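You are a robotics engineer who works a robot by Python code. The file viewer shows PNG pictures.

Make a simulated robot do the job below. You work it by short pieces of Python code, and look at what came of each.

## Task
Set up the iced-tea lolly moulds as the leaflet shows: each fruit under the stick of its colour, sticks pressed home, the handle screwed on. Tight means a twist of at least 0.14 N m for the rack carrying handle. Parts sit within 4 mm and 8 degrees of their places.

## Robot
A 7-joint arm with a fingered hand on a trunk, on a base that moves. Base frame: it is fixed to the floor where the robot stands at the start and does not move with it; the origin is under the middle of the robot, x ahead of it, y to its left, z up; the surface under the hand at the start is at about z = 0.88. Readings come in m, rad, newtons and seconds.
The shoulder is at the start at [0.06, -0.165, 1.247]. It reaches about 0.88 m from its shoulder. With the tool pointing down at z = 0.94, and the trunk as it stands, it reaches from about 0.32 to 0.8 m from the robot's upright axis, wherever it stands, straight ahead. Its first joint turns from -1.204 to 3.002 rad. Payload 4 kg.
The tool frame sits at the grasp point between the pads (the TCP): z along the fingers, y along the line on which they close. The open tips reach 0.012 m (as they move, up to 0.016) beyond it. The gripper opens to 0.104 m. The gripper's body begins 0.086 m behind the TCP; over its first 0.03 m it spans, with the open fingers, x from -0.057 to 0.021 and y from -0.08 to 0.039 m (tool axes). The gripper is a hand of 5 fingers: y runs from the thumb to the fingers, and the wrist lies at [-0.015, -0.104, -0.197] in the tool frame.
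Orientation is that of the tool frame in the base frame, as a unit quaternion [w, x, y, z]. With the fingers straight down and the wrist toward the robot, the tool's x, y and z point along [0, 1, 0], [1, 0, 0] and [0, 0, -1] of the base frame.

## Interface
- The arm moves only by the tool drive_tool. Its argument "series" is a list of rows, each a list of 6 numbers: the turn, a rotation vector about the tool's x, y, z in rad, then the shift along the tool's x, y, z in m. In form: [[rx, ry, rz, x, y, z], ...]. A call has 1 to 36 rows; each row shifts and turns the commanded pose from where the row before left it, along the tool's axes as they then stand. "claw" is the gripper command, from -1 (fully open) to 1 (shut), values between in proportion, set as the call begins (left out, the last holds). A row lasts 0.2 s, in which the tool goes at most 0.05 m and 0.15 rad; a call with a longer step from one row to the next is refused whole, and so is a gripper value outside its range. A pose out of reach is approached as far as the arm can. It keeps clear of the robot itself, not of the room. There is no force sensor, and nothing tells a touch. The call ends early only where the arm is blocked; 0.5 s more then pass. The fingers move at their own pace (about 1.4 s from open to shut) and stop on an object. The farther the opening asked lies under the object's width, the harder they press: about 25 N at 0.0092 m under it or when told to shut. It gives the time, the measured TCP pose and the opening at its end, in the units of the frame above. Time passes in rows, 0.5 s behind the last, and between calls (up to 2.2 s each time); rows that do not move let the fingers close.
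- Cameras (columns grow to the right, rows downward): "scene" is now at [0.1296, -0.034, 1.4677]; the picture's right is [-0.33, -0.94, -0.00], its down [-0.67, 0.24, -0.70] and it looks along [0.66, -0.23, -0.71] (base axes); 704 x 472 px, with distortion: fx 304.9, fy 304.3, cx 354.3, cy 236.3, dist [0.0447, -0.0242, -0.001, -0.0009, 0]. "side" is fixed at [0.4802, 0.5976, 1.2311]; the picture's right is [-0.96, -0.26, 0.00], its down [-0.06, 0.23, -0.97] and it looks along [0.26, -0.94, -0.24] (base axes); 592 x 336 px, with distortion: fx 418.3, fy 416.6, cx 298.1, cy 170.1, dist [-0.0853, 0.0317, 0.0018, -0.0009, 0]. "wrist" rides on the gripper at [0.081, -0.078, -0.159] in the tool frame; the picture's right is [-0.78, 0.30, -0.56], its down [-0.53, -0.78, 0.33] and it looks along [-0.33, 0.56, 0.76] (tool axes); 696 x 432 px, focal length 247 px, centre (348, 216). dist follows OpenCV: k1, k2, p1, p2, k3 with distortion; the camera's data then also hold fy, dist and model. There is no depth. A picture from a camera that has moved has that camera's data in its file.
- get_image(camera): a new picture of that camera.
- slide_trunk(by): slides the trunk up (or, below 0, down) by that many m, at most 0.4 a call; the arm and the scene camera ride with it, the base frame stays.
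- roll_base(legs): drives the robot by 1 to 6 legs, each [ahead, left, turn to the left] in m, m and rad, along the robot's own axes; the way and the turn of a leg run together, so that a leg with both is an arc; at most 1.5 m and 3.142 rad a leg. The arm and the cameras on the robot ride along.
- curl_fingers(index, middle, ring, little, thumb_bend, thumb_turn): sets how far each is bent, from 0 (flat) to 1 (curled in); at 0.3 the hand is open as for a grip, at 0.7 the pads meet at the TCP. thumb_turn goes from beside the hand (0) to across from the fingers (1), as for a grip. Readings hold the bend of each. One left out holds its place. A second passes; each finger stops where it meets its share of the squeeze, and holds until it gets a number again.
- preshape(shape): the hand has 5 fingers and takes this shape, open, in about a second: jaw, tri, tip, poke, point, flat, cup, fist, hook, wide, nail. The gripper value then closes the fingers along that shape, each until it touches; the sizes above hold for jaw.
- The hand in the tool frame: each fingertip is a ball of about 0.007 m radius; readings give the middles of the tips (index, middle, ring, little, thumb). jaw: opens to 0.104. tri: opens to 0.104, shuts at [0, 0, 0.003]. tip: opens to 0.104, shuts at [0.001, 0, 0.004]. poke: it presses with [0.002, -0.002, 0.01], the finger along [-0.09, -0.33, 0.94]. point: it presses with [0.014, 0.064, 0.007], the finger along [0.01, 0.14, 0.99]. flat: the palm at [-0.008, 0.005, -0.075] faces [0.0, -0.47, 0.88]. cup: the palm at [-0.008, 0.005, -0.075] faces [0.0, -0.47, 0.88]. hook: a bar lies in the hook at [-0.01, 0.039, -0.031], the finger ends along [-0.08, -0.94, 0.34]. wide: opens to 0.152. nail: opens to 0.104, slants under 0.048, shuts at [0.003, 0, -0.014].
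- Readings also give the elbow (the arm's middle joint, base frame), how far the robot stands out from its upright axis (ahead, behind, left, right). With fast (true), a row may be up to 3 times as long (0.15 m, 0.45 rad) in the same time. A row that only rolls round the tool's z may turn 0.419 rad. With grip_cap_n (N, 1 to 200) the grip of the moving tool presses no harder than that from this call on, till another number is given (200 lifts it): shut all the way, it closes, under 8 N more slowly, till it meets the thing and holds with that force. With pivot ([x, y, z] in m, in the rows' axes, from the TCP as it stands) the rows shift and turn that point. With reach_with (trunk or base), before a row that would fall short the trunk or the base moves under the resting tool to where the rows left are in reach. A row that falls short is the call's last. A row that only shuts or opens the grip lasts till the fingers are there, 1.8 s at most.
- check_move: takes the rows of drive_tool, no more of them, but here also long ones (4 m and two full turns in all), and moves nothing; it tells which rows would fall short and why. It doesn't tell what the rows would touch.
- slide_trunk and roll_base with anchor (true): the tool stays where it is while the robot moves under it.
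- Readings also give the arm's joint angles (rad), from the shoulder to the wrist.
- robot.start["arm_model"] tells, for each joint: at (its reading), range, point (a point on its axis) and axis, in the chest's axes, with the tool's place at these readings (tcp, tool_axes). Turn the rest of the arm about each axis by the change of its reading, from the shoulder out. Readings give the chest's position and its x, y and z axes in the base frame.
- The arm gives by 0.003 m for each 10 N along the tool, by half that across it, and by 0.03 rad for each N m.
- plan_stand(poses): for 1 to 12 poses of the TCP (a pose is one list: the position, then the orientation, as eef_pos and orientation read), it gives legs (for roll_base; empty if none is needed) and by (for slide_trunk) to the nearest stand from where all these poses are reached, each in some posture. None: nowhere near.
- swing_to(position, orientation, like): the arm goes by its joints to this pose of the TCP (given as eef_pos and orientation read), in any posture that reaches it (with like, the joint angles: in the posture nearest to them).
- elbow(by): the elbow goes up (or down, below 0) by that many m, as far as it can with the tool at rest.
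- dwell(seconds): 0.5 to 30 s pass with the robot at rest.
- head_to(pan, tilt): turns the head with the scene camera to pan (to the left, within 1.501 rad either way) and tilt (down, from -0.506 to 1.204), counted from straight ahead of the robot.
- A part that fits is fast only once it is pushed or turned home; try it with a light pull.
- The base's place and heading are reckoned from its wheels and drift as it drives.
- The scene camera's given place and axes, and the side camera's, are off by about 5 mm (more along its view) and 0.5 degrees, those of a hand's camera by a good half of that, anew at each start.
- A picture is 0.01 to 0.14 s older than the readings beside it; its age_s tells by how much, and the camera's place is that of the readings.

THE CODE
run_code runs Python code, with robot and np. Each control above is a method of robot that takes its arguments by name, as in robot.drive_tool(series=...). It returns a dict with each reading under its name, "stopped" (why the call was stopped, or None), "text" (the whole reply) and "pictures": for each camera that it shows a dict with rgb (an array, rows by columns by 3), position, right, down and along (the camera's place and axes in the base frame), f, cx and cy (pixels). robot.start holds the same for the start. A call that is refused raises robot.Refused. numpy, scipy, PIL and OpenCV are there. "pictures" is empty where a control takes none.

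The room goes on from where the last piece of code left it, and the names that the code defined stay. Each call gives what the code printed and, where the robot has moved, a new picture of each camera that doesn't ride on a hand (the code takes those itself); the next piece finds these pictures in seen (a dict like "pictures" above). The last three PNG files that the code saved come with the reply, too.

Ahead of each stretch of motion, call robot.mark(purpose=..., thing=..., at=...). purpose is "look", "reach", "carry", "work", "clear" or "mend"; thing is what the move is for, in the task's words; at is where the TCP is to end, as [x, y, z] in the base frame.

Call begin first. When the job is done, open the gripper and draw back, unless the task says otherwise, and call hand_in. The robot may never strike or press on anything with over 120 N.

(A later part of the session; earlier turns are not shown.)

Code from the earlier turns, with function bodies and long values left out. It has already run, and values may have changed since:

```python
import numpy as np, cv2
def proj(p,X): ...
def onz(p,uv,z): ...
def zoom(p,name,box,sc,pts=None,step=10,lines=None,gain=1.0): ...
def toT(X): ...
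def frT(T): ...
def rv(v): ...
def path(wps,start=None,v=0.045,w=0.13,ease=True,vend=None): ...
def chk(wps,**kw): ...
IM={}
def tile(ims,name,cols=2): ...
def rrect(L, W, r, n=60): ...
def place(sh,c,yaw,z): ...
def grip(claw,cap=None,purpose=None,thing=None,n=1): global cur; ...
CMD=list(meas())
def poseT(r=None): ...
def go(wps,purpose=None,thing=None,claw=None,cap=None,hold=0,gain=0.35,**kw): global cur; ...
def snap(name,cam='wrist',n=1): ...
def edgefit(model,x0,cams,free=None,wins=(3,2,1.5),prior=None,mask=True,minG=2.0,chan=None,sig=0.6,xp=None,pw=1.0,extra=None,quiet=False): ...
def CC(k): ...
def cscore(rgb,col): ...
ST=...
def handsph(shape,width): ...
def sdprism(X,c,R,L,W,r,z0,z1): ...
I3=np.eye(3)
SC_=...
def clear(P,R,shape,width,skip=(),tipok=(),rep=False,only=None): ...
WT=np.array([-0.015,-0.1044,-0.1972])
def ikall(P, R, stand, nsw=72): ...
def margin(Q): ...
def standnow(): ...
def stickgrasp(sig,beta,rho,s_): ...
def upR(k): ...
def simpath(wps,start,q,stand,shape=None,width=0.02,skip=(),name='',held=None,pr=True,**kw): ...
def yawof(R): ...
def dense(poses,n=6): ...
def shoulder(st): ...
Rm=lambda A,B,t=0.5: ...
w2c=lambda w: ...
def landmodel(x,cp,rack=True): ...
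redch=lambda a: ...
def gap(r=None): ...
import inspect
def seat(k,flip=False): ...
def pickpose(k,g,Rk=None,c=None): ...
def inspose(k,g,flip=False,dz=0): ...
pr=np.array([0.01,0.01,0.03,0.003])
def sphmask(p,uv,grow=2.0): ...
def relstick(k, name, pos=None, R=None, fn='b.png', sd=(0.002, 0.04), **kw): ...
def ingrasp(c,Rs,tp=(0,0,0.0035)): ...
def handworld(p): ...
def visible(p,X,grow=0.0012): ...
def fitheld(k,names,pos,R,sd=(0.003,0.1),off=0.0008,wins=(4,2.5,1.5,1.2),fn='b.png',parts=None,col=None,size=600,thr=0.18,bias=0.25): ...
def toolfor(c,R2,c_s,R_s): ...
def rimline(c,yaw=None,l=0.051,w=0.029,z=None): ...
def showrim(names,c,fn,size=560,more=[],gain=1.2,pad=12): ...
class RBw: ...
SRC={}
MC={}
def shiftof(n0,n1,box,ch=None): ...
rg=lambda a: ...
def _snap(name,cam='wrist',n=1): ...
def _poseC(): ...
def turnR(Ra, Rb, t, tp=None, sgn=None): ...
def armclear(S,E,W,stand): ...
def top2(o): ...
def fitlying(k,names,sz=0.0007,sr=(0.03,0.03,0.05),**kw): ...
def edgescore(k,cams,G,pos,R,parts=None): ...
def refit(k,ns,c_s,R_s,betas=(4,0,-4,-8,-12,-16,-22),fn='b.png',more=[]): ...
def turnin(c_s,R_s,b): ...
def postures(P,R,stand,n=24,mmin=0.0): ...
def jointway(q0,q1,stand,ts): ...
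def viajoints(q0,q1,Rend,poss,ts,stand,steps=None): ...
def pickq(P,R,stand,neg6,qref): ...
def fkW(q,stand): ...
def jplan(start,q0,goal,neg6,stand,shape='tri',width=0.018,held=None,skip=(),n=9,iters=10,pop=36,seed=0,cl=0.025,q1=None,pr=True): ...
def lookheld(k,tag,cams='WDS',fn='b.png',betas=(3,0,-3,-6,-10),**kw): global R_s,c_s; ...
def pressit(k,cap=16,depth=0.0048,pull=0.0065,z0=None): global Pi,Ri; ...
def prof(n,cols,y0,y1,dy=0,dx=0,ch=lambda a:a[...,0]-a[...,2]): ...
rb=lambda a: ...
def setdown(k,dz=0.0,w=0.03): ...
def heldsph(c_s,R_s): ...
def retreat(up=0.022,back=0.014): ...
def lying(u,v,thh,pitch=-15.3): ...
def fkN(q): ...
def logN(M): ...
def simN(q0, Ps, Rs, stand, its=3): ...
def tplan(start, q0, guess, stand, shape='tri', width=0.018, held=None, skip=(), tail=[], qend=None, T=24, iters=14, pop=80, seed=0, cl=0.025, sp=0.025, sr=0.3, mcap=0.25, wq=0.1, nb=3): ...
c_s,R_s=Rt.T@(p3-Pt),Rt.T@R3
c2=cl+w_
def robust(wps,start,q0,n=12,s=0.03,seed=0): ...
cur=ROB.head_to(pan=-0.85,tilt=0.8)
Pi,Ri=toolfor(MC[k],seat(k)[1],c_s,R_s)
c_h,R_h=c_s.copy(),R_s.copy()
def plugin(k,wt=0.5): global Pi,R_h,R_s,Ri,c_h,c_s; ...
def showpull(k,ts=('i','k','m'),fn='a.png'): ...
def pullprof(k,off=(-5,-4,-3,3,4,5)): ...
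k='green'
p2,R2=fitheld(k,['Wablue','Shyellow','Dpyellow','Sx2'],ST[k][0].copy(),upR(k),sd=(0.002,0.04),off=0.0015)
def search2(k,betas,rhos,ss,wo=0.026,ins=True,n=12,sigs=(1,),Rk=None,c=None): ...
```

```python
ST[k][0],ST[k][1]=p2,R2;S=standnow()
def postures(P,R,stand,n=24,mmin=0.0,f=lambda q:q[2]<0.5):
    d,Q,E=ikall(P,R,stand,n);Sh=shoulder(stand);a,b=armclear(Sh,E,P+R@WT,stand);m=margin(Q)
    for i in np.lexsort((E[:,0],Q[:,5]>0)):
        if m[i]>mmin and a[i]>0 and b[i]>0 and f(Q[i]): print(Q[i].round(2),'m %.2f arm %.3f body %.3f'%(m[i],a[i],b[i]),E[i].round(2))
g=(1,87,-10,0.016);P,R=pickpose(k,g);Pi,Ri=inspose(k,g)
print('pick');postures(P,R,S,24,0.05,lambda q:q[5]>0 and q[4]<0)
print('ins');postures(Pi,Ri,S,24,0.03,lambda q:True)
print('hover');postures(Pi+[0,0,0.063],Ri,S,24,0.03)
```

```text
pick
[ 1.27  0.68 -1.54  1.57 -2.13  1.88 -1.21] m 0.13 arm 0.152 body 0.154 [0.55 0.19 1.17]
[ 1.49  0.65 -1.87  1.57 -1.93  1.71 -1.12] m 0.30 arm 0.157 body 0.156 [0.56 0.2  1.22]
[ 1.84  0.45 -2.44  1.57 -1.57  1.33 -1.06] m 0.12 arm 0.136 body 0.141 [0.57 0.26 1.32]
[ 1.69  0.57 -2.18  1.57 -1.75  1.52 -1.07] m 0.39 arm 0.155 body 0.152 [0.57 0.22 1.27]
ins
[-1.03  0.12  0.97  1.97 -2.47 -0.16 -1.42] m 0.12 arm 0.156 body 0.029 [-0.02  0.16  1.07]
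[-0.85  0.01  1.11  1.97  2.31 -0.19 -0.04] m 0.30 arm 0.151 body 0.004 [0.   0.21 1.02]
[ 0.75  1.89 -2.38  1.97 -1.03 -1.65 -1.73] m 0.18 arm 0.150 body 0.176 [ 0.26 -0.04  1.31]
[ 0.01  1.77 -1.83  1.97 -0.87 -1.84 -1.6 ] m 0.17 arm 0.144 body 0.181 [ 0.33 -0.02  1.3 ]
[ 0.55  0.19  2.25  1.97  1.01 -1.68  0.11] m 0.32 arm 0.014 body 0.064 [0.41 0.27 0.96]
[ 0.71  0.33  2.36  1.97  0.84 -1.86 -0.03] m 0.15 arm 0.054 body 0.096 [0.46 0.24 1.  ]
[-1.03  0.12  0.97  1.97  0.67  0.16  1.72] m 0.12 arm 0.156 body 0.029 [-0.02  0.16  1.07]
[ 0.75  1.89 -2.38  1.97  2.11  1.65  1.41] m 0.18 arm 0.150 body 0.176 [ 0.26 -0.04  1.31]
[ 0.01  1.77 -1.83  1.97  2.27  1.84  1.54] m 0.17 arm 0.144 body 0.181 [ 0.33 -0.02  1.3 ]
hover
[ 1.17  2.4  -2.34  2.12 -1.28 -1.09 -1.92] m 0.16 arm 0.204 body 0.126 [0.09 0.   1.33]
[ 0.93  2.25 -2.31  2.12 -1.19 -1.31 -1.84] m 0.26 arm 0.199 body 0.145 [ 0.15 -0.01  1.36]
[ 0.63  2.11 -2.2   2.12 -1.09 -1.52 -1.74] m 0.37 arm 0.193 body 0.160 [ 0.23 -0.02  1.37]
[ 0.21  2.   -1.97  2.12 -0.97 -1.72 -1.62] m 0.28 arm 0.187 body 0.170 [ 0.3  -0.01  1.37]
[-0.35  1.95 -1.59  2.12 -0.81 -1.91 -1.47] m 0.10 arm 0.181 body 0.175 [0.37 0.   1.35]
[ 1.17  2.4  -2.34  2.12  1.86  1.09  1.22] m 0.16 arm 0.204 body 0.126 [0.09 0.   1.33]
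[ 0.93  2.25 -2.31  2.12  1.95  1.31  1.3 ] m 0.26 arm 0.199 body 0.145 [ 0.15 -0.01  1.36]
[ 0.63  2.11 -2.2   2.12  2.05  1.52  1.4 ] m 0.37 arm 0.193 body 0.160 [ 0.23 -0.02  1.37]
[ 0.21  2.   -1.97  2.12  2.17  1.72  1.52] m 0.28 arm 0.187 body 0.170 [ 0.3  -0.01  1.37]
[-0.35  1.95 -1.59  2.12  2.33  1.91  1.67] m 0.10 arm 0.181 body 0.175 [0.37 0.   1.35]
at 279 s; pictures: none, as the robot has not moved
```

```python
for be in(78,82,86):
  for rho in(-10,-5,0):
    gg=(1,be,rho,0.016);Pq,Rq=pickpose(k,gg);o=clear(Pq,Rq,'tip',0.025,skip=['s_green','floor','counter']);d,Q,E=ikall(*inspose(k,gg,dz=-0.004),S,72);m=margin(Q);ok=(Q[:,5]<0)&(Q[:,2]<0)&(Q[:,1]>1)
    d2,Q2,E2=ikall(Pq,Rq,S,72);m2=margin(Q2);ok2=(Q2[:,5]>0)&(Q2[:,2]<0)&(Q2[:,4]<0)
    print(gg,top2(o),'| ins m %.2f'%m[ok].max(),'q1 window',Q[ok&(m>0.08),0].min().round(2),Q[ok&(m>0.08),0].max().round(2),'| pick m %.2f'%m2[ok2].max(),Q2[ok2&(m2>0.08),0].min().round(2),Q2[ok2&(m2>0.08),0].max().round(2))
```

```text
(1, 78, -10, 0.016) bench -2.2 rim 3.2 | ins m 0.40 q1 window -0.88 1.42 | pick m 0.37 1.33 1.81
(1, 78, -5, 0.016) bench 1.3 rim 1.9 | ins m 0.41 q1 window -0.91 1.44 | pick m 0.35 1.37 1.8
(1, 78, 0, 0.016) rim 0.4 bench 5.0 | ins m 0.37 q1 window -0.94 1.47 | pick m 0.31 1.41 1.78
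(1, 82, -10, 0.016) bench 0.9 rim 3.2 | ins m 0.34 q1 window -0.81 1.04 | pick m 0.41 1.34 1.81
(1, 82, -5, 0.016) rim 2.2 bench 4.6 | ins m 0.35 q1 window -0.85 1.06 | pick m 0.36 1.38 1.83
(1, 82, 0, 0.016) rim 0.7 bench 8.1 | ins m 0.31 q1 window -0.9 1.07 | pick m 0.36 1.42 1.8
(1, 86, -10, 0.016) rim 3.2 bench 4.1 | ins m 0.30 q1 window -0.35 0.89 | pick m 0.41 1.27 1.84
(1, 86, -5, 0.016) rim 2.5 bench 8.0 | ins m 0.27 q1 window -0.43 0.89 | pick m 0.41 1.32 1.81
(1, 86, 0, 0.016) rim 1.0 bench 10.5 | ins m 0.24 q1 window -0.52 0.9 | pick m 0.34 1.36 1.83
at 279 s; pictures: none, as the robot has not moved
```

```python
g=(1,83,-7,0.016);P,R=pickpose(k,g);H=P+[-0.008,-0.004,0.05];print(yawof(R),clear(H,R,'tip',0.028,rep=True))
r_=retreat(0.03,0.008);st0,q0,o_=simpath(r_,poseT(),cur['joint angles'],S,'tip',0.028,name='retreat')
gs=[(np.array([0.555,-0.2,1.09]),Rm(st0[1],R,0.1)),(np.array([0.61,0.05,1.08]),Rm(st0[1],R,0.55)),(H+[-0.01,-0.04,0.04],Rm(st0[1],R,0.93)),(H,R)]
w_=tplan(st0,q0,gs,S,'tip',0.028,tail=[(P,R)],sr=0.35,iters=16,sp=0.03)
a_=r_+w_
st,q,o_=simpath(a_,poseT(),cur['joint angles'],S,'tip',0.028,name='reach');print(o_[::2,[0,1,2,3,4,5,6,8,9,10]].round(2))
b_=[(P+[-0.002,-0.001,0.02],R,0.01),(P,R,0.007)]
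stp,qp,o_=simpath(b_,st,q,S,'tip',0.025,name='down',skip=['s_green']);chk(a_+b_)
```

```text
-49.2 {'s_green': np.float64(20.7), 'bench': np.float64(33.2), 'legs': np.float64(43.7), 'rim': np.float64(47.6), 'floor': np.float64(53.6)}
retreat    rows 4 ikerr 0.0mm jm 0.06 arm 0.128 body 0.114 dq 0.03 q [ 1.96  2.5  -1.91  1.66 -2.37  0.35 -1.32] E [0.07 0.02 1.14] {'s_yellow': 5.0, 'cups': 9.7, 'leaflet': 18.7}
tplan cost 1.128 qend [ 1.62  0.55 -2.09  1.52 -1.8   1.64 -1.12] margin 0.10 path [[0.579, -0.176, 1.078], [0.609, -0.1, 1.065], [0.635, -0.001, 1.052], [0.654, 0.082, 1.038], [0.668, 0.171, 1.018], [0.676, 0.255, 0.996], [0.68, 0.323, 0.982], [0.683, 0.387, 0.953]]
reach      rows 20 ikerr 0.0mm jm 0.06 arm 0.129 body 0.113 dq 0.17 q [ 1.72  0.59 -2.07  1.62 -1.75  1.72 -1.12] E [0.56 0.22 1.28] {'s_yellow': 5.0, 'cups': 8.9, 'leaflet': 18.6}
[[ 2.04  2.51 -1.98  1.62 -2.43  0.32 -1.33  0.06  0.13  0.11]
 [ 1.96  2.5  -1.91  1.66 -2.38  0.35 -1.32  0.06  0.15  0.11]
 [ 1.95  2.43 -1.82  1.86 -2.47  0.69 -1.24  0.14  0.17  0.12]
 [ 1.97  2.33 -1.9   2.04 -2.59  0.95 -1.13  0.24  0.17  0.14]
 [ 1.94  2.17 -1.94  2.16 -2.56  1.18 -1.08  0.3   0.18  0.16]
 [ 1.93  1.93 -1.97  2.21 -2.43  1.38 -1.05  0.31  0.21  0.17]
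 [ 1.93  1.66 -2.02  2.17 -2.25  1.48 -1.01  0.34  0.21  0.18]
 [ 1.89  1.33 -2.06  2.07 -2.05  1.52 -0.99  0.45  0.19  0.18]
 [ 1.82  0.99 -2.06  1.9  -1.88  1.58 -1.02  0.43  0.17  0.17]
 [ 1.75  0.67 -2.06  1.69 -1.77  1.7  -1.09  0.31  0.15  0.16]]
down       rows 7 ikerr 0.0mm jm 0.30 arm 0.151 body 0.150 dq 0.02 q [ 1.62  0.55 -2.1   1.52 -1.8   1.64 -1.11] E [0.57 0.23 1.25] {'rim': 2.9, 'bench': 3.9, 'legs': 11.5}
every row is in reach
fingertips at the last pose, as now bent (base frame): [[0.793, 0.045, 0.897], [0.798, 0.067, 0.951], [0.786, 0.065, 0.966], [0.779, 0.064, 0.976], [0.783, 0.087, 0.902]]
at 279 s; pictures: scene, side
```

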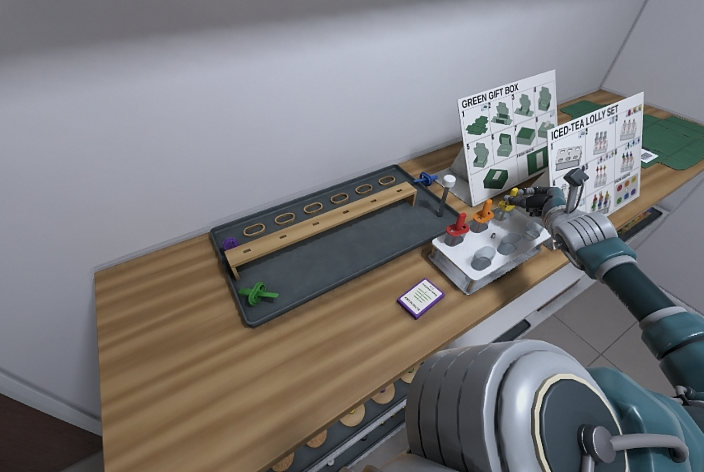

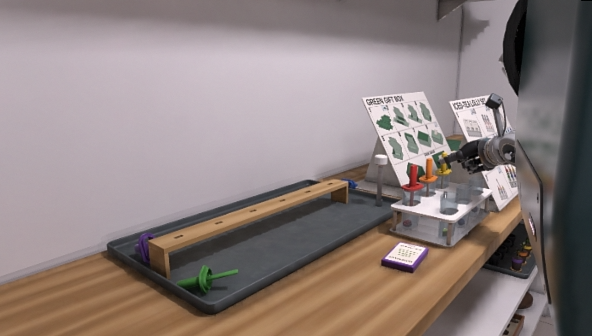

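```python
go(a_,'reach','green stick',claw=w2c(0.024));snap('Wagreen');snap('Dagreen','side',3);CMD[0],CMD[1]=[v.copy() for v in IM['Wagreen']['pose']]
p2,R2=fitlying(k,['Wagreen','Dagreen'])
def trayline(z=0.8995): Pq=place(rrect(0.62,0.326,0.015,80),np.array([0.779,0.119,0]),-0.0105,z)[0];Pq=np.r_[Pq,Pq[:1]];return [frT(Pq[i:i+2]) for i in range(len(Pq)-1) if Pq[i,1]>0.25]
zoom(CC('Wagreen'),'a.png',(150,100,500,432),3,lines=trayline(),gain=1.3,step=50)
```

```text
t 284.0 P [0.6815 0.3882 0.9544] w 0.0239 stop None q [1.712, 0.604, -2.049, 1.642, -1.766, 1.74, -1.103] elb [0.564 0.211 1.276]
  err mm [-1.   0.8 -0.1] deg [ 0.2  -0.19  0.18] rows 20  eef-cam [-0.6 -0.3  2.1]
n [132, 108] med 0.20 d [-1.1  0.4  0.2] [ 1.   0.2 -0.3] offs [ 0.   0.  -0.6 -0.2] sd [0.2 0.4 0.5 1.  0.9 0.5]
pos [0.6771 0.3809 0.9044] h [ 0.72   0.652 -0.238] x [-0.671  0.741 -0.001]
at 284 s; pictures: scene, side, b.png, a.png
```

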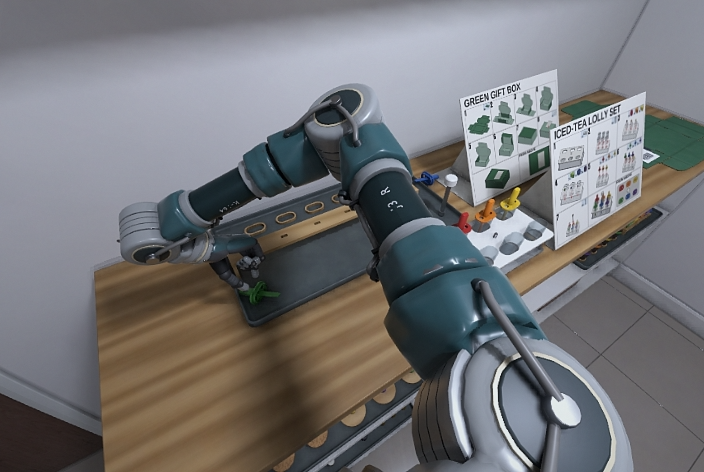

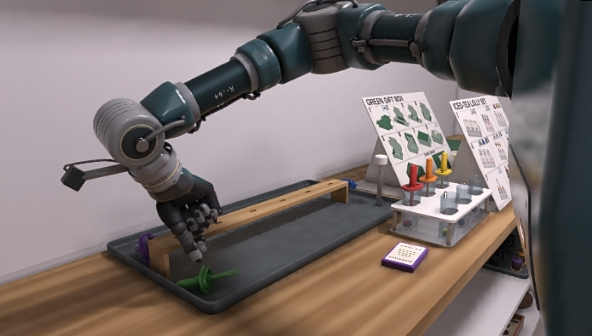

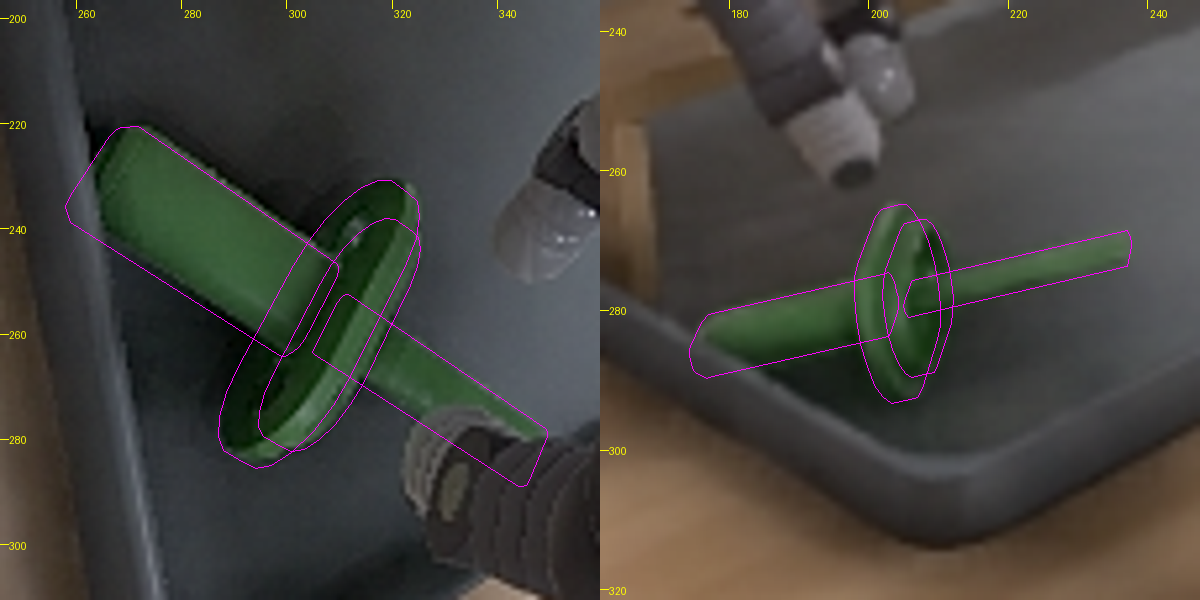

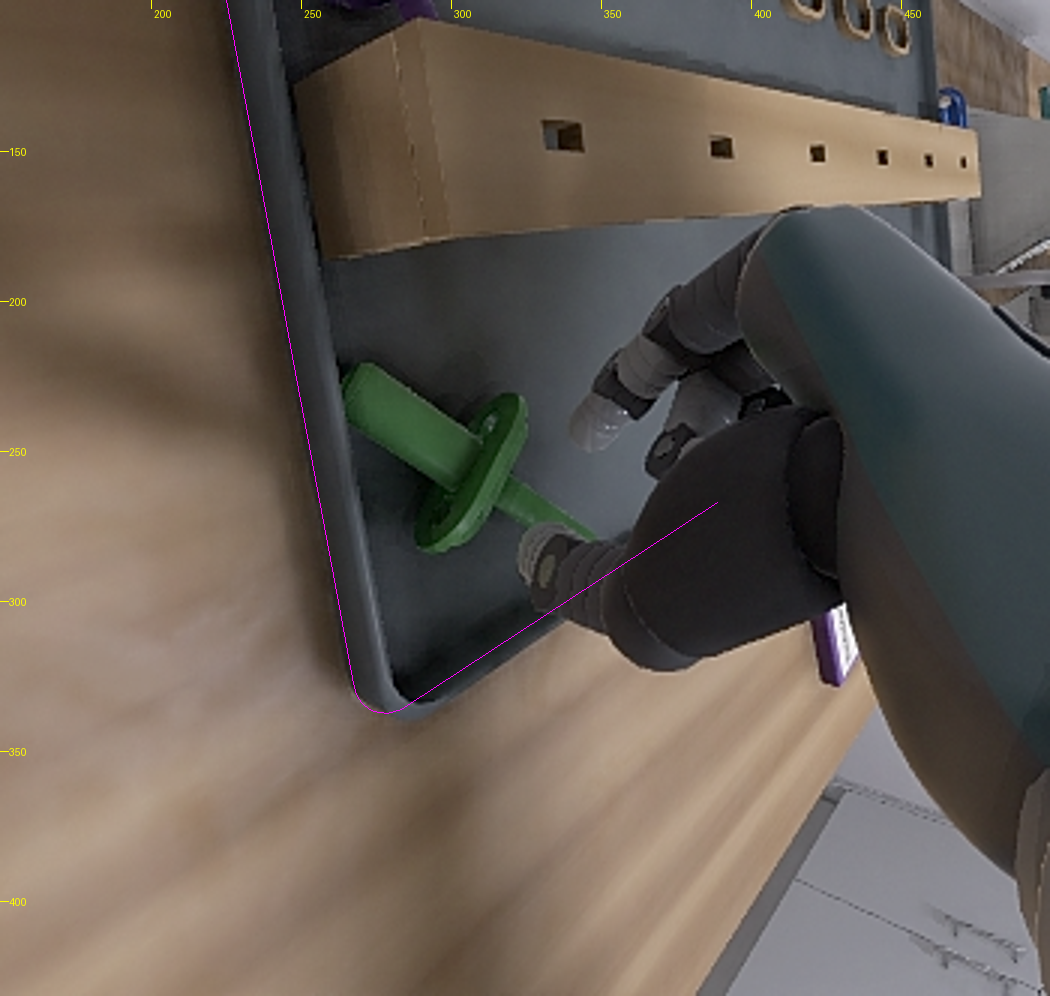

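```python
p=CC('Wagreen')
for uv in((263.5,230),(274.5,300),(259,230),(270,300)):
    X=toT(onz(p,uv,0.8995));print(uv,X,'sdf',SC_['rim'](X[None]-[0,0,0.002]))
for uv in((297,177.5),(292,106)):
    X=toT(onz(p,uv,0.9444));print('stand corner',X,SC_['bench'](X[None]))
ST[k][0],ST[k][1]=p2,R2
P,R=pickpose(k,g);print(P,clear(P,R,'tip',0.025,rep=True,skip=['s_green']));print('thumb',P+R@[0,-0.02,0.003])
```

```text
(263.5, 230) [0.7126 0.4177 0.8995] sdf [0.]
(274.5, 300) [0.6529 0.4197 0.8995] sdf [0.]
(259, 230) [0.7135 0.4216 0.8995] sdf [0.]
(270, 300) [0.6548 0.4237 0.8995] sdf [0.]
stand corner [0.7489 0.4112 0.9444] [0.0038]
stand corner [0.7981 0.4051 0.9444] [-0.0001]
[0.6898 0.3918 0.9039] {'rim': np.float64(2.8), 'floor': np.float64(3.8), 'bench': np.float64(4.8), 'counter': np.float64(7.9), 'legs': np.float64(12.7)}
thumb [0.6759 0.4065 0.9034]
at 284 s; pictures: none, as the robot has not moved
```

```python
P=P-[0,0,0.0004]
b_=[(P+[-0.002,-0.001,0.02],R,0.01),(P,R,0.007)]
go(b_,'reach','green stick');snap('Wbgreen');snap('Dbgreen','side',3)
Pt,Rt=IM['Wbgreen']['pose'];CMD[0],CMD[1]=Pt.copy(),Rt.copy();p3,R3=fitlying(k,['Wbgreen','Dbgreen'],sr=(0.02,0.02,0.03));c_s,R_s=Rt.T@(p3-Pt),Rt.T@R3;ingrasp(c_s,R_s)
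```

```text
t 286.0 P [0.6903 0.391  0.9036] w 0.0239 stop None q [1.616, 0.565, -2.068, 1.552, -1.813, 1.66, -1.101] elb [0.569 0.225 1.251]
  err mm [-0.1 -0.4  0.1] deg [-0.2  -0.08  0.25] rows 7  eef-cam [ 1.1 -0.8  0.1]
n [36, 87] med 0.27 d [ 0.4 -1.2  0.2] [-0.   0.5 -1.1] offs [ 0.   0.  -0.4  0. ] sd [0.4 0.6 0.5 1.  0.9 0.8]
pos [0.6775 0.3796 0.9046] h [ 0.731  0.638 -0.245] x [-0.657  0.754  0.004]
  tips centre in stick frame mm [ 1.3 -0.3 16.4]  beta 83.2  h.y 1.2  rho -6.3
at 286 s; pictures: scene, side, b.png
```

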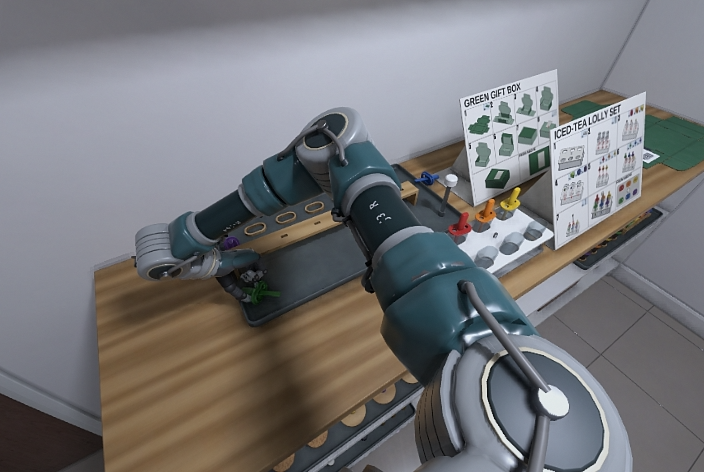

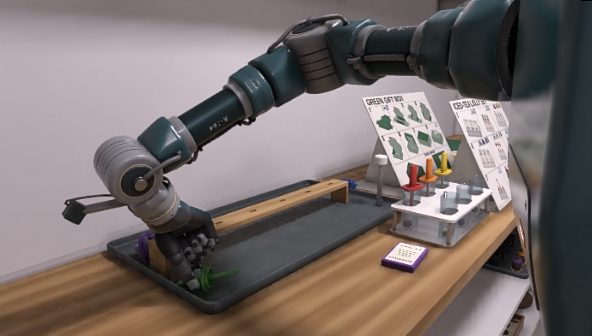

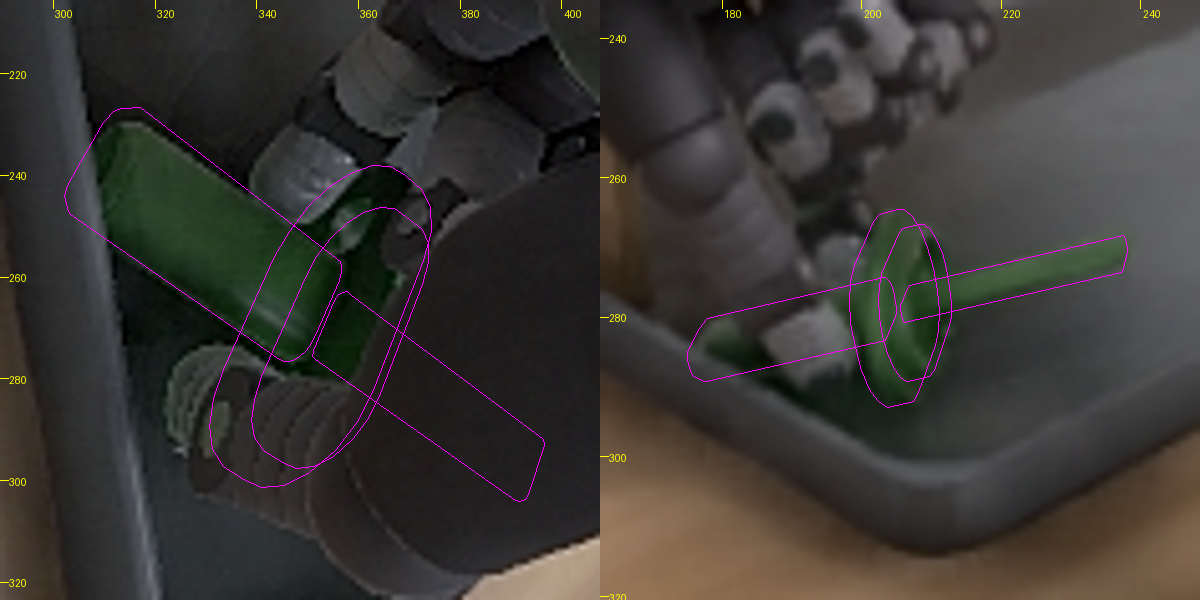

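```python
c2y=c2
grip(1,12,'reach','green stick');print(gap())
st_=IM['Wsyellow']['pose'];rows,Qy,Ry=path(c2y,start=st_) if False else path(c2y,start=st_)
Ry_=Ry;del Ry
def Ry(a): return rv([0,a,0])
q0y=[0.991,1.311,-1.466,1.785,-2.637,1.653,-1.892]
for sub in(1,2,4,8):
    Pd,Rd_=dense([st_]+list(zip(Qy,Ry_)),sub);Qn,err,X=simN(q0y,Pd[None],Rd_[None],S,its=3);print(sub,Qn[0,-1].round(2))
print(Qn[0,7::8].round(2)[12:])
print(ikall(*IM['Wbgreen']['pose'],S)[0])
```

```text
t 287.3 P [0.6902 0.3908 0.9038] w 0.0154 stop None q [1.618, 0.565, -2.068, 1.552, -1.812, 1.66, -1.101] elb [0.569 0.225 1.251]
  tips [[0.0005, 0.0121, 0.0045], [-0.0086, -0.0037, -0.0521], [-0.0251, -0.0068, -0.0602], [-0.0355, -0.0068, -0.0661], [0.0004, -0.0148, 0.0018]] [0.66, 0.96, 0.98, 0.99, 0.64, 1.0]
0.0126
1 [ 0.84  2.24 -1.84  1.69 -0.85 -0.51 -1.98]
2 [ 0.86  2.24 -1.84  1.69 -0.85 -0.5  -1.99]
4 [ 0.86  2.24 -1.85  1.69 -0.85 -0.5  -1.99]
8 [ 0.86  2.24 -1.85  1.69 -0.85 -0.5  -1.99]
[[ 1.23  2.19 -1.57  1.86 -1.71  0.34 -2.01]
 [ 1.28  2.22 -1.62  1.84 -1.64  0.27 -2.  ]
 [ 1.32  2.24 -1.67  1.81 -1.59  0.21 -1.98]
 [ 1.39  2.26 -1.72  1.77 -1.5   0.17 -2.01]
 [ 1.43  2.27 -1.75  1.72 -1.46  0.13 -1.98]
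 [ 1.13  2.27 -1.71  1.7  -1.38 -0.11 -1.81]
 [ 0.93  2.28 -1.72  1.71 -1.08 -0.28 -1.92]
 [ 0.86  2.27 -1.78  1.71 -0.91 -0.43 -1.98]
 [ 0.86  2.24 -1.85  1.69 -0.85 -0.5  -1.99]]
0.5042056137789377
at 287 s; pictures: scene, side
```

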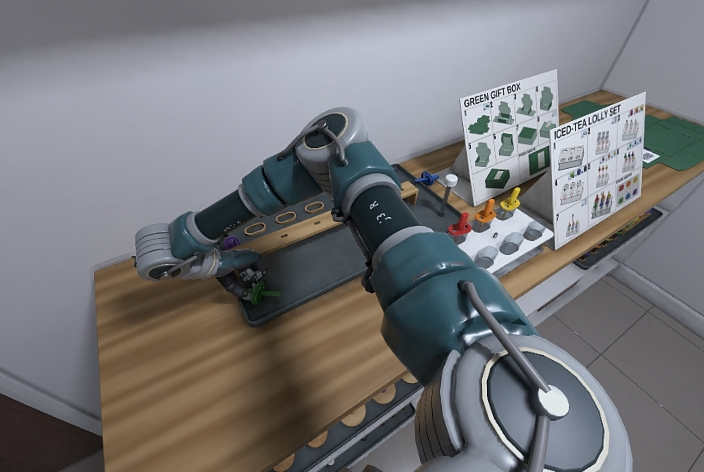

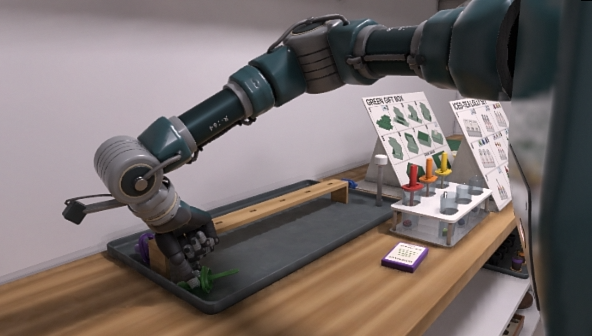

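```python
d,Q,E=ikall(*IM['Wbgreen']['pose'],S);i=np.argmin(np.linalg.norm(Q-cur['joint angles'],axis=1));print('ik check',Q[i].round(2),cur['joint angles'])
src=inspect.getsource(tplan).replace("        if qend is not None: c+=","        c+=1.5*np.maximum(0.5-np.hypot(np.sin(Q[...,5]),np.cos(Q[...,4])).min(1),0)\n        if qend is not None: c+=");SRC['tplan']=src;exec(src,globals())
P,R=poseT();c_s=c_s+[0,-0.0008,0];held=heldsph(c_s,R_s)
Pi,Ri=toolfor(*seat(k),c_s,R_s);Hi=Pi+[0,0,0.063];print(clear(Pi,Ri,'tip',0.028,rep=True,skip=['s_green']))
cl=[(P+[-0.004,-0.004,0.018],R,0.008)]
st1,q1_,o_=simpath(cl,poseT(),cur['joint angles'],S,'tip',0.016,name='lift',skip=['s_green','floor','counter'],held=held)
q1=pickq(Pi,Ri,S,True,np.array([0.4,1.9,-2.0,2.0,-1.0,-1.6,-1.7]));print(q1)
gs=jplan(st1,q1_,(Hi,Ri),True,S,shape='tip',width=0.016,held=held,skip=['s_green'],n=8,iters=6,q1=pickq(Hi,Ri,S,True,q1))
w_=tplan(st1,q1_,gs,S,'tip',0.016,held=held,skip=['s_green'],tail=[(Pi,Ri)],sr=0.25,iters=18,qend=q1,wq=0.05)
c2=cl+w_
st,q,o_=simpath(c2,poseT(),cur['joint angles'],S,'tip',0.016,name='carry',skip=['s_green','floor','counter'],held=held);print(o_[::2,[0,1,2,3,4,5,6,8,9,10]].round(2))
st,q,o2=simpath([(Pi,Ri,0.012)],st,q,S,'tip',0.016,name='ins',skip=['s_green']);chk(c2+[(Pi,Ri)]);robust(c2,poseT(),cur['joint angles'])
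```

```text
ik check [ 1.6   0.57 -2.06  1.53 -1.82  1.66 -1.12] [1.618, 0.565, -2.068, 1.552, -1.812, 1.66, -1.101]
{'cups': np.float64(7.9), 'rack': np.float64(18.2), 's_red': np.float64(59.9), 'counter': np.float64(64.5), 's_orange': np.float64(73.2)}
lift       rows 4 ikerr 0.0mm jm 0.33 arm 0.160 body 0.151 dq 0.02 q [ 1.64  0.59 -2.06  1.57 -1.8   1.67 -1.11] E [0.57 0.22 1.26] {'rim': -0.9, 'bench': 6.3, 'legs': 13.1}
[ 0.5279  1.8706 -2.197   2.0436 -0.9114 -1.6796 -1.7806]
jplan cost 1.136 q1 [ 0.5   2.11 -2.1   2.18 -0.98 -1.54 -1.8 ] margin 0.23 path [(0.697, 0.432, 0.977), (0.719, 0.463, 1.048), (0.725, 0.46, 1.082), (0.7, 0.428, 1.073), (0.655, 0.366, 1.05), (0.612, 0.259, 1.024), (0.556, 0.1, 1.009), (0.46, -0.069, 1.056)]
tplan cost 1.907 qend [ 0.36  1.84 -2.07  2.04 -0.87 -1.73 -1.74] margin 0.28 path [[0.704, 0.446, 0.984], [0.732, 0.492, 1.048], [0.749, 0.498, 1.081], [0.732, 0.465, 1.062], [0.677, 0.369, 1.029], [0.624, 0.223, 1.011], [0.554, 0.068, 1.014], [0.46, -0.069, 1.056]]
carry      rows 34 ikerr 0.0mm jm 0.28 arm 0.096 body 0.152 dq 0.21 q [ 0.42  2.08 -2.06  2.18 -0.96 -1.58 -1.77] E [ 0.26 -0.01  1.38] {'rim': -0.5, 'cups': 3.8, 'bench': 6.6}
[[ 1.61  0.57 -2.07  1.54 -1.81  1.65 -1.11  0.36  0.16  0.15]
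 [ 1.65  0.6  -2.06  1.58 -1.8   1.66 -1.12  0.34  0.16  0.15]
 [ 1.67  0.73 -1.97  1.66 -1.76  1.51 -1.18  0.5   0.16  0.16]
 [ 1.67  0.83 -1.87  1.68 -1.69  1.35 -1.26  0.66  0.15  0.17]
 [ 1.63  0.93 -1.79  1.69 -1.59  1.17 -1.38  0.78  0.14  0.17]
 [ 1.58  1.   -1.7   1.69 -1.49  0.97 -1.49  0.82  0.14  0.17]
 [ 1.5   1.05 -1.62  1.69 -1.37  0.76 -1.62  0.82  0.14  0.17]
 [ 1.37  1.1  -1.53  1.7  -1.21  0.52 -1.76  0.81  0.17  0.18]
 [ 1.2   1.14 -1.45  1.76 -1.08  0.24 -1.86  0.76  0.16  0.18]
 [ 1.06  1.23 -1.48  1.9  -1.12 -0.13 -1.78  0.62  0.15  0.18]
 [ 0.95  1.33 -1.59  2.05 -1.08 -0.53 -1.78  0.46  0.13  0.18]
 [ 0.8   1.44 -1.66  2.16 -1.09 -0.88 -1.77  0.35  0.11  0.18]
 [ 0.7   1.56 -1.73  2.21 -1.1  -1.15 -1.77  0.3   0.1   0.18]
 [ 0.62  1.66 -1.81  2.23 -1.08 -1.35 -1.76  0.28  0.1   0.18]
 [ 0.56  1.76 -1.89  2.22 -1.04 -1.5  -1.75  0.29  0.11  0.18]
 [ 0.5   1.9  -1.97  2.21 -1.   -1.57 -1.77  0.3   0.15  0.18]
 [ 0.44  2.04 -2.04  2.19 -0.96 -1.58 -1.77  0.32  0.19  0.17]]
ins        rows 7 ikerr 0.0mm jm 0.31 arm 0.153 body 0.164 dq 0.04 q [ 0.47  1.85 -2.16  2.04 -0.9  -1.7  -1.77] E [ 0.29 -0.03  1.31] {'cups': 8.0, 'rack': 18.2, 's_red': 60.0}
every row is in reach
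fingertips at the last pose, as now bent (base frame): [[0.386, -0.268, 0.994], [0.338, -0.235, 0.991], [0.329, -0.229, 0.976], [0.322, -0.227, 0.965], [0.393, -0.242, 0.993]]
robust q range [-0.52  1.98 -2.14  2.16 -1.01 -1.91 -1.82  0.1 ] [ 0.56  2.14 -1.47  2.19 -0.71 -1.5  -1.44  0.29]
at 287 s; pictures: scene, side
```

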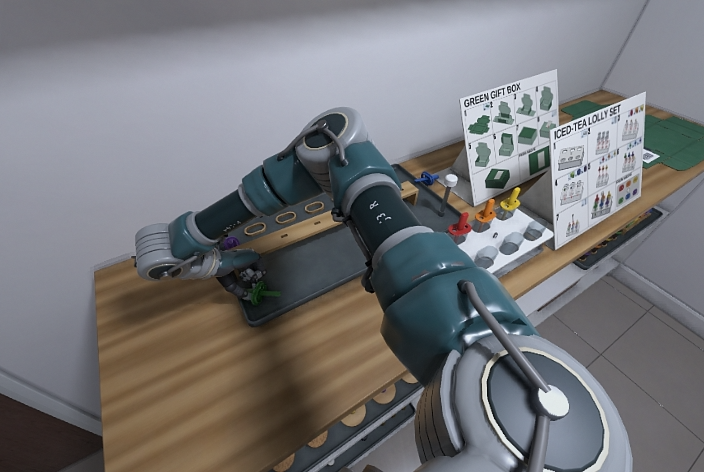

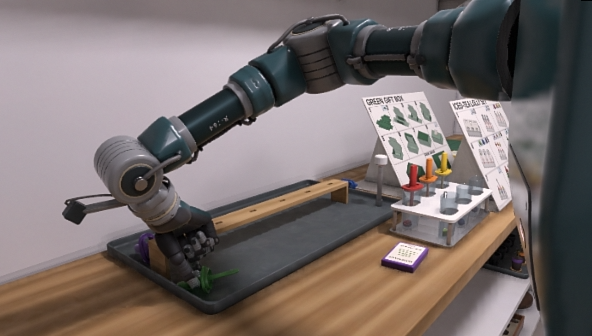

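```python
Hh=Hi+[0.003,0.012,0.014];cands=[]
jw=jointway(q1_,pickq(Hi,Ri,S,True,q1),S,[0.2,0.4,0.6,0.8])
poss=[np.array(x) for x in[(0.675,0.37,0.99),(0.64,0.29,1.03),(0.585,0.18,1.06),(0.52,0.05,1.075)]]
for name,Rs_ in(('slerp',[Rm(st1[1],Ri,t) for t in(0.2,0.4,0.6,0.8)]),('joint',[j[1] for j in jw])):
  for seed in(0,1):
    gs=list(zip(poss,Rs_))+[(Hh,Ri)]
    w_=tplan(st1,q1_,gs,S,'tip',0.016,held=held,skip=['s_green'],tail=[(Hi,Ri),(Pi,Ri)],sr=0.35,sp=0.02,iters=16,qend=q1,wq=0.05,seed=seed)
    c2=cl+w_+[(Hi,Ri,0.015)];st,q,o_=simpath(c2,poseT(),cur['joint angles'],S,'tip',0.016,name=name,skip=['s_green','floor','counter','rim','bench','legs'],held=held);robust(c2,poseT(),cur['joint angles']);cands.append(c2)
```

```text
tplan cost 2.523 qend [ 1.44  2.4  -2.53  2.04 -1.25 -1.04 -2.12] margin 0.04 path [[0.689, 0.374, 0.969], [0.68, 0.345, 0.996], [0.655, 0.287, 1.015], [0.62, 0.224, 1.034], [0.579, 0.15, 1.051], [0.544, 0.083, 1.064], [0.506, 0.014, 1.07], [0.463, -0.057, 1.07]]
slerp      rows 28 ikerr 0.0mm jm 0.05 arm 0.144 body 0.112 dq 0.42 q [ 1.26  2.49 -2.31  2.18 -1.18 -0.96 -2.12] E [0.06 0.02 1.32] {'cups': 11.2, 's_red': 41.0, 'rack': 43.7}
robust q range [ 1.03  2.38 -2.32  2.16 -1.19 -1.13 -2.11  0.04] [ 1.26  2.51 -2.29  2.19 -1.14 -0.96 -1.99  0.14]
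tplan cost 1.877 qend [ 0.59  1.88 -2.25  2.04 -0.93 -1.66 -1.8 ] margin 0.13 path [[0.675, 0.366, 0.957], [0.665, 0.337, 0.984], [0.65, 0.283, 1.009], [0.626, 0.221, 1.029], [0.588, 0.138, 1.036], [0.548, 0.064, 1.038], [0.505, -0.002, 1.048], [0.463, -0.057, 1.07]]
slerp      rows 34 ikerr 0.0mm jm 0.13 arm 0.122 body 0.127 dq 0.24 q [ 0.6   2.13 -2.15  2.18 -1.   -1.49 -1.83] E [ 0.22 -0.01  1.38] {'cups': 11.2, 'rack': 43.7, 's_purple': 43.7}
robust q range [ 0.49  2.11 -2.23  2.16 -1.07 -1.55 -1.86  0.13] [ 0.77  2.2  -2.1   2.19 -0.98 -1.38 -1.78  0.15]
tplan cost 1.702 qend [ 0.63  1.89 -2.27  2.04 -0.93 -1.65 -1.8 ] margin 0.19 path [[0.684, 0.363, 0.968], [0.675, 0.33, 0.994], [0.654, 0.27, 1.009], [0.631, 0.199, 1.025], [0.607, 0.121, 1.04], [0.576, 0.049, 1.055], [0.529, -0.008, 1.065], [0.463, -0.057, 1.07]]
joint      rows 35 ikerr 0.0mm jm 0.19 arm 0.130 body 0.130 dq 0.28 q [ 0.5   2.1  -2.1   2.18 -0.98 -1.55 -1.8 ] E [ 0.24 -0.01  1.38] {'cups': 11.2, 's_red': 34.1, 'rack': 43.7}
robust q range [ 0.42  2.09 -2.2   2.16 -1.05 -1.58 -1.83  0.16] [ 0.68  2.16 -2.07  2.19 -0.96 -1.44 -1.76  0.19]
tplan cost 1.747 qend [ 0.74  1.92 -2.34  2.04 -0.96 -1.61 -1.83] margin 0.19 path [[0.675, 0.357, 0.964], [0.665, 0.327, 0.994], [0.651, 0.274, 1.019], [0.633, 0.207, 1.042], [0.608, 0.124, 1.055], [0.573, 0.044, 1.061], [0.524, -0.015, 1.065], [0.463, -0.057, 1.07]]
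joint      rows 34 ikerr 0.0mm jm 0.19 arm 0.120 body 0.131 dq 0.24 q [ 0.67  2.16 -2.18  2.18 -1.02 -1.45 -1.86] E [ 0.21 -0.01  1.38] {'cups': 11.2, 's_red': 32.3, 'rack': 43.7}
robust q range [ 0.59  2.14 -2.26  2.16 -1.09 -1.49 -1.89  0.17] [ 0.84  2.23 -2.15  2.19 -1.   -1.33 -1.82  0.19]
at 287 s; pictures: none, as the robot has not moved
```

```python
c2=cands[2];chk(c2+[(Pi,Ri)])
go(c2,'carry','green stick',w=0.14);print(cur['fingertips'])
lookheld(k,'h',betas=(4,0,-4,-8))
for n in('Wh'+k,'Sh'+k):
    x=edgefit(landmodel,np.zeros(4),[CC(n)],free=[0,1,2],wins=(4,2.5,1.5),chan=redch,prior=pr*[1,1,0.1,1]);print(n,(x*1000).round(1))
showrim(['Wh'+k,'Dh'+k,'Sh'+k,'Wf3lime'],seat(k)[0],'a.png')
```

```text
every row is in reach
fingertips at the last pose, as now bent (base frame): [[0.386, -0.268, 0.994], [0.338, -0.235, 0.99], [0.329, -0.229, 0.975], [0.322, -0.227, 0.965], [0.393, -0.242, 0.993]]
t 294.9 P [ 0.4587 -0.0687  1.0559] w 0.0143 stop None q [0.475, 2.103, -2.093, 2.201, -0.977, -1.569, -1.799] elb [ 0.248 -0.014  1.384]
  err mm [-1.3 -0.1  0.2] deg [ 0.14 -0.14 -0.22] rows 33  eef-cam [-0.7  1.2 -0.6]
[[0.0005, 0.0121, 0.0045], [-0.0096, -0.0032, -0.0592], [-0.0249, -0.0038, -0.0647], [-0.0366, -0.0051, -0.0704], [0.0, -0.014, 0.0021]]
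n [50, 38, 66] med 0.27 d [ 0.8 -0.  -0.7] [-2.8  0.7  4.4] offs [ 0.   0.   0.1 -0.1  0.1 -0.1] sd [0.8 0.7 0.4 1.1 0.7 2.4]
   start (0, 0.002) 72.2 -> 88.4
n [48, 39, 66] med 0.26 d [ 1.6  0.4 -0.8] [-1.7 -2.9  3.7] offs [ 0.   0.   0.  -0.1  0.  -0. ] sd [0.8 0.7 0.4 1.  0.7 2.4]
   start (4, 0.002) 66.6 -> 88.6
n [49, 40, 65] med 0.26 d [-0.  -0.4 -0.5] [-3.9  4.   5.4] offs [ 0.   0.   0.2 -0.1  0.1 -0.2] sd [0.8 0.8 0.5 1.2 0.7 2.4]
   start (-4, 0.002) 53.0 -> 88.9
  tips centre in stick frame mm [-0.1  2.7 17.2]  beta 83.4  h.y -2.1  rho -0.7
stick - seat [ 2.3 -0.1 62.4] [-3.2 -0.1  5.5] gap 0.0118
n [49] med 0.24
Whgreen [-1.9 -0.  -1.3  0. ]
n [112] med 0.17
Shgreen [ 0.3  0.  -1.6  0. ]
at 295 s; pictures: scene, side, b.png, a.png
```

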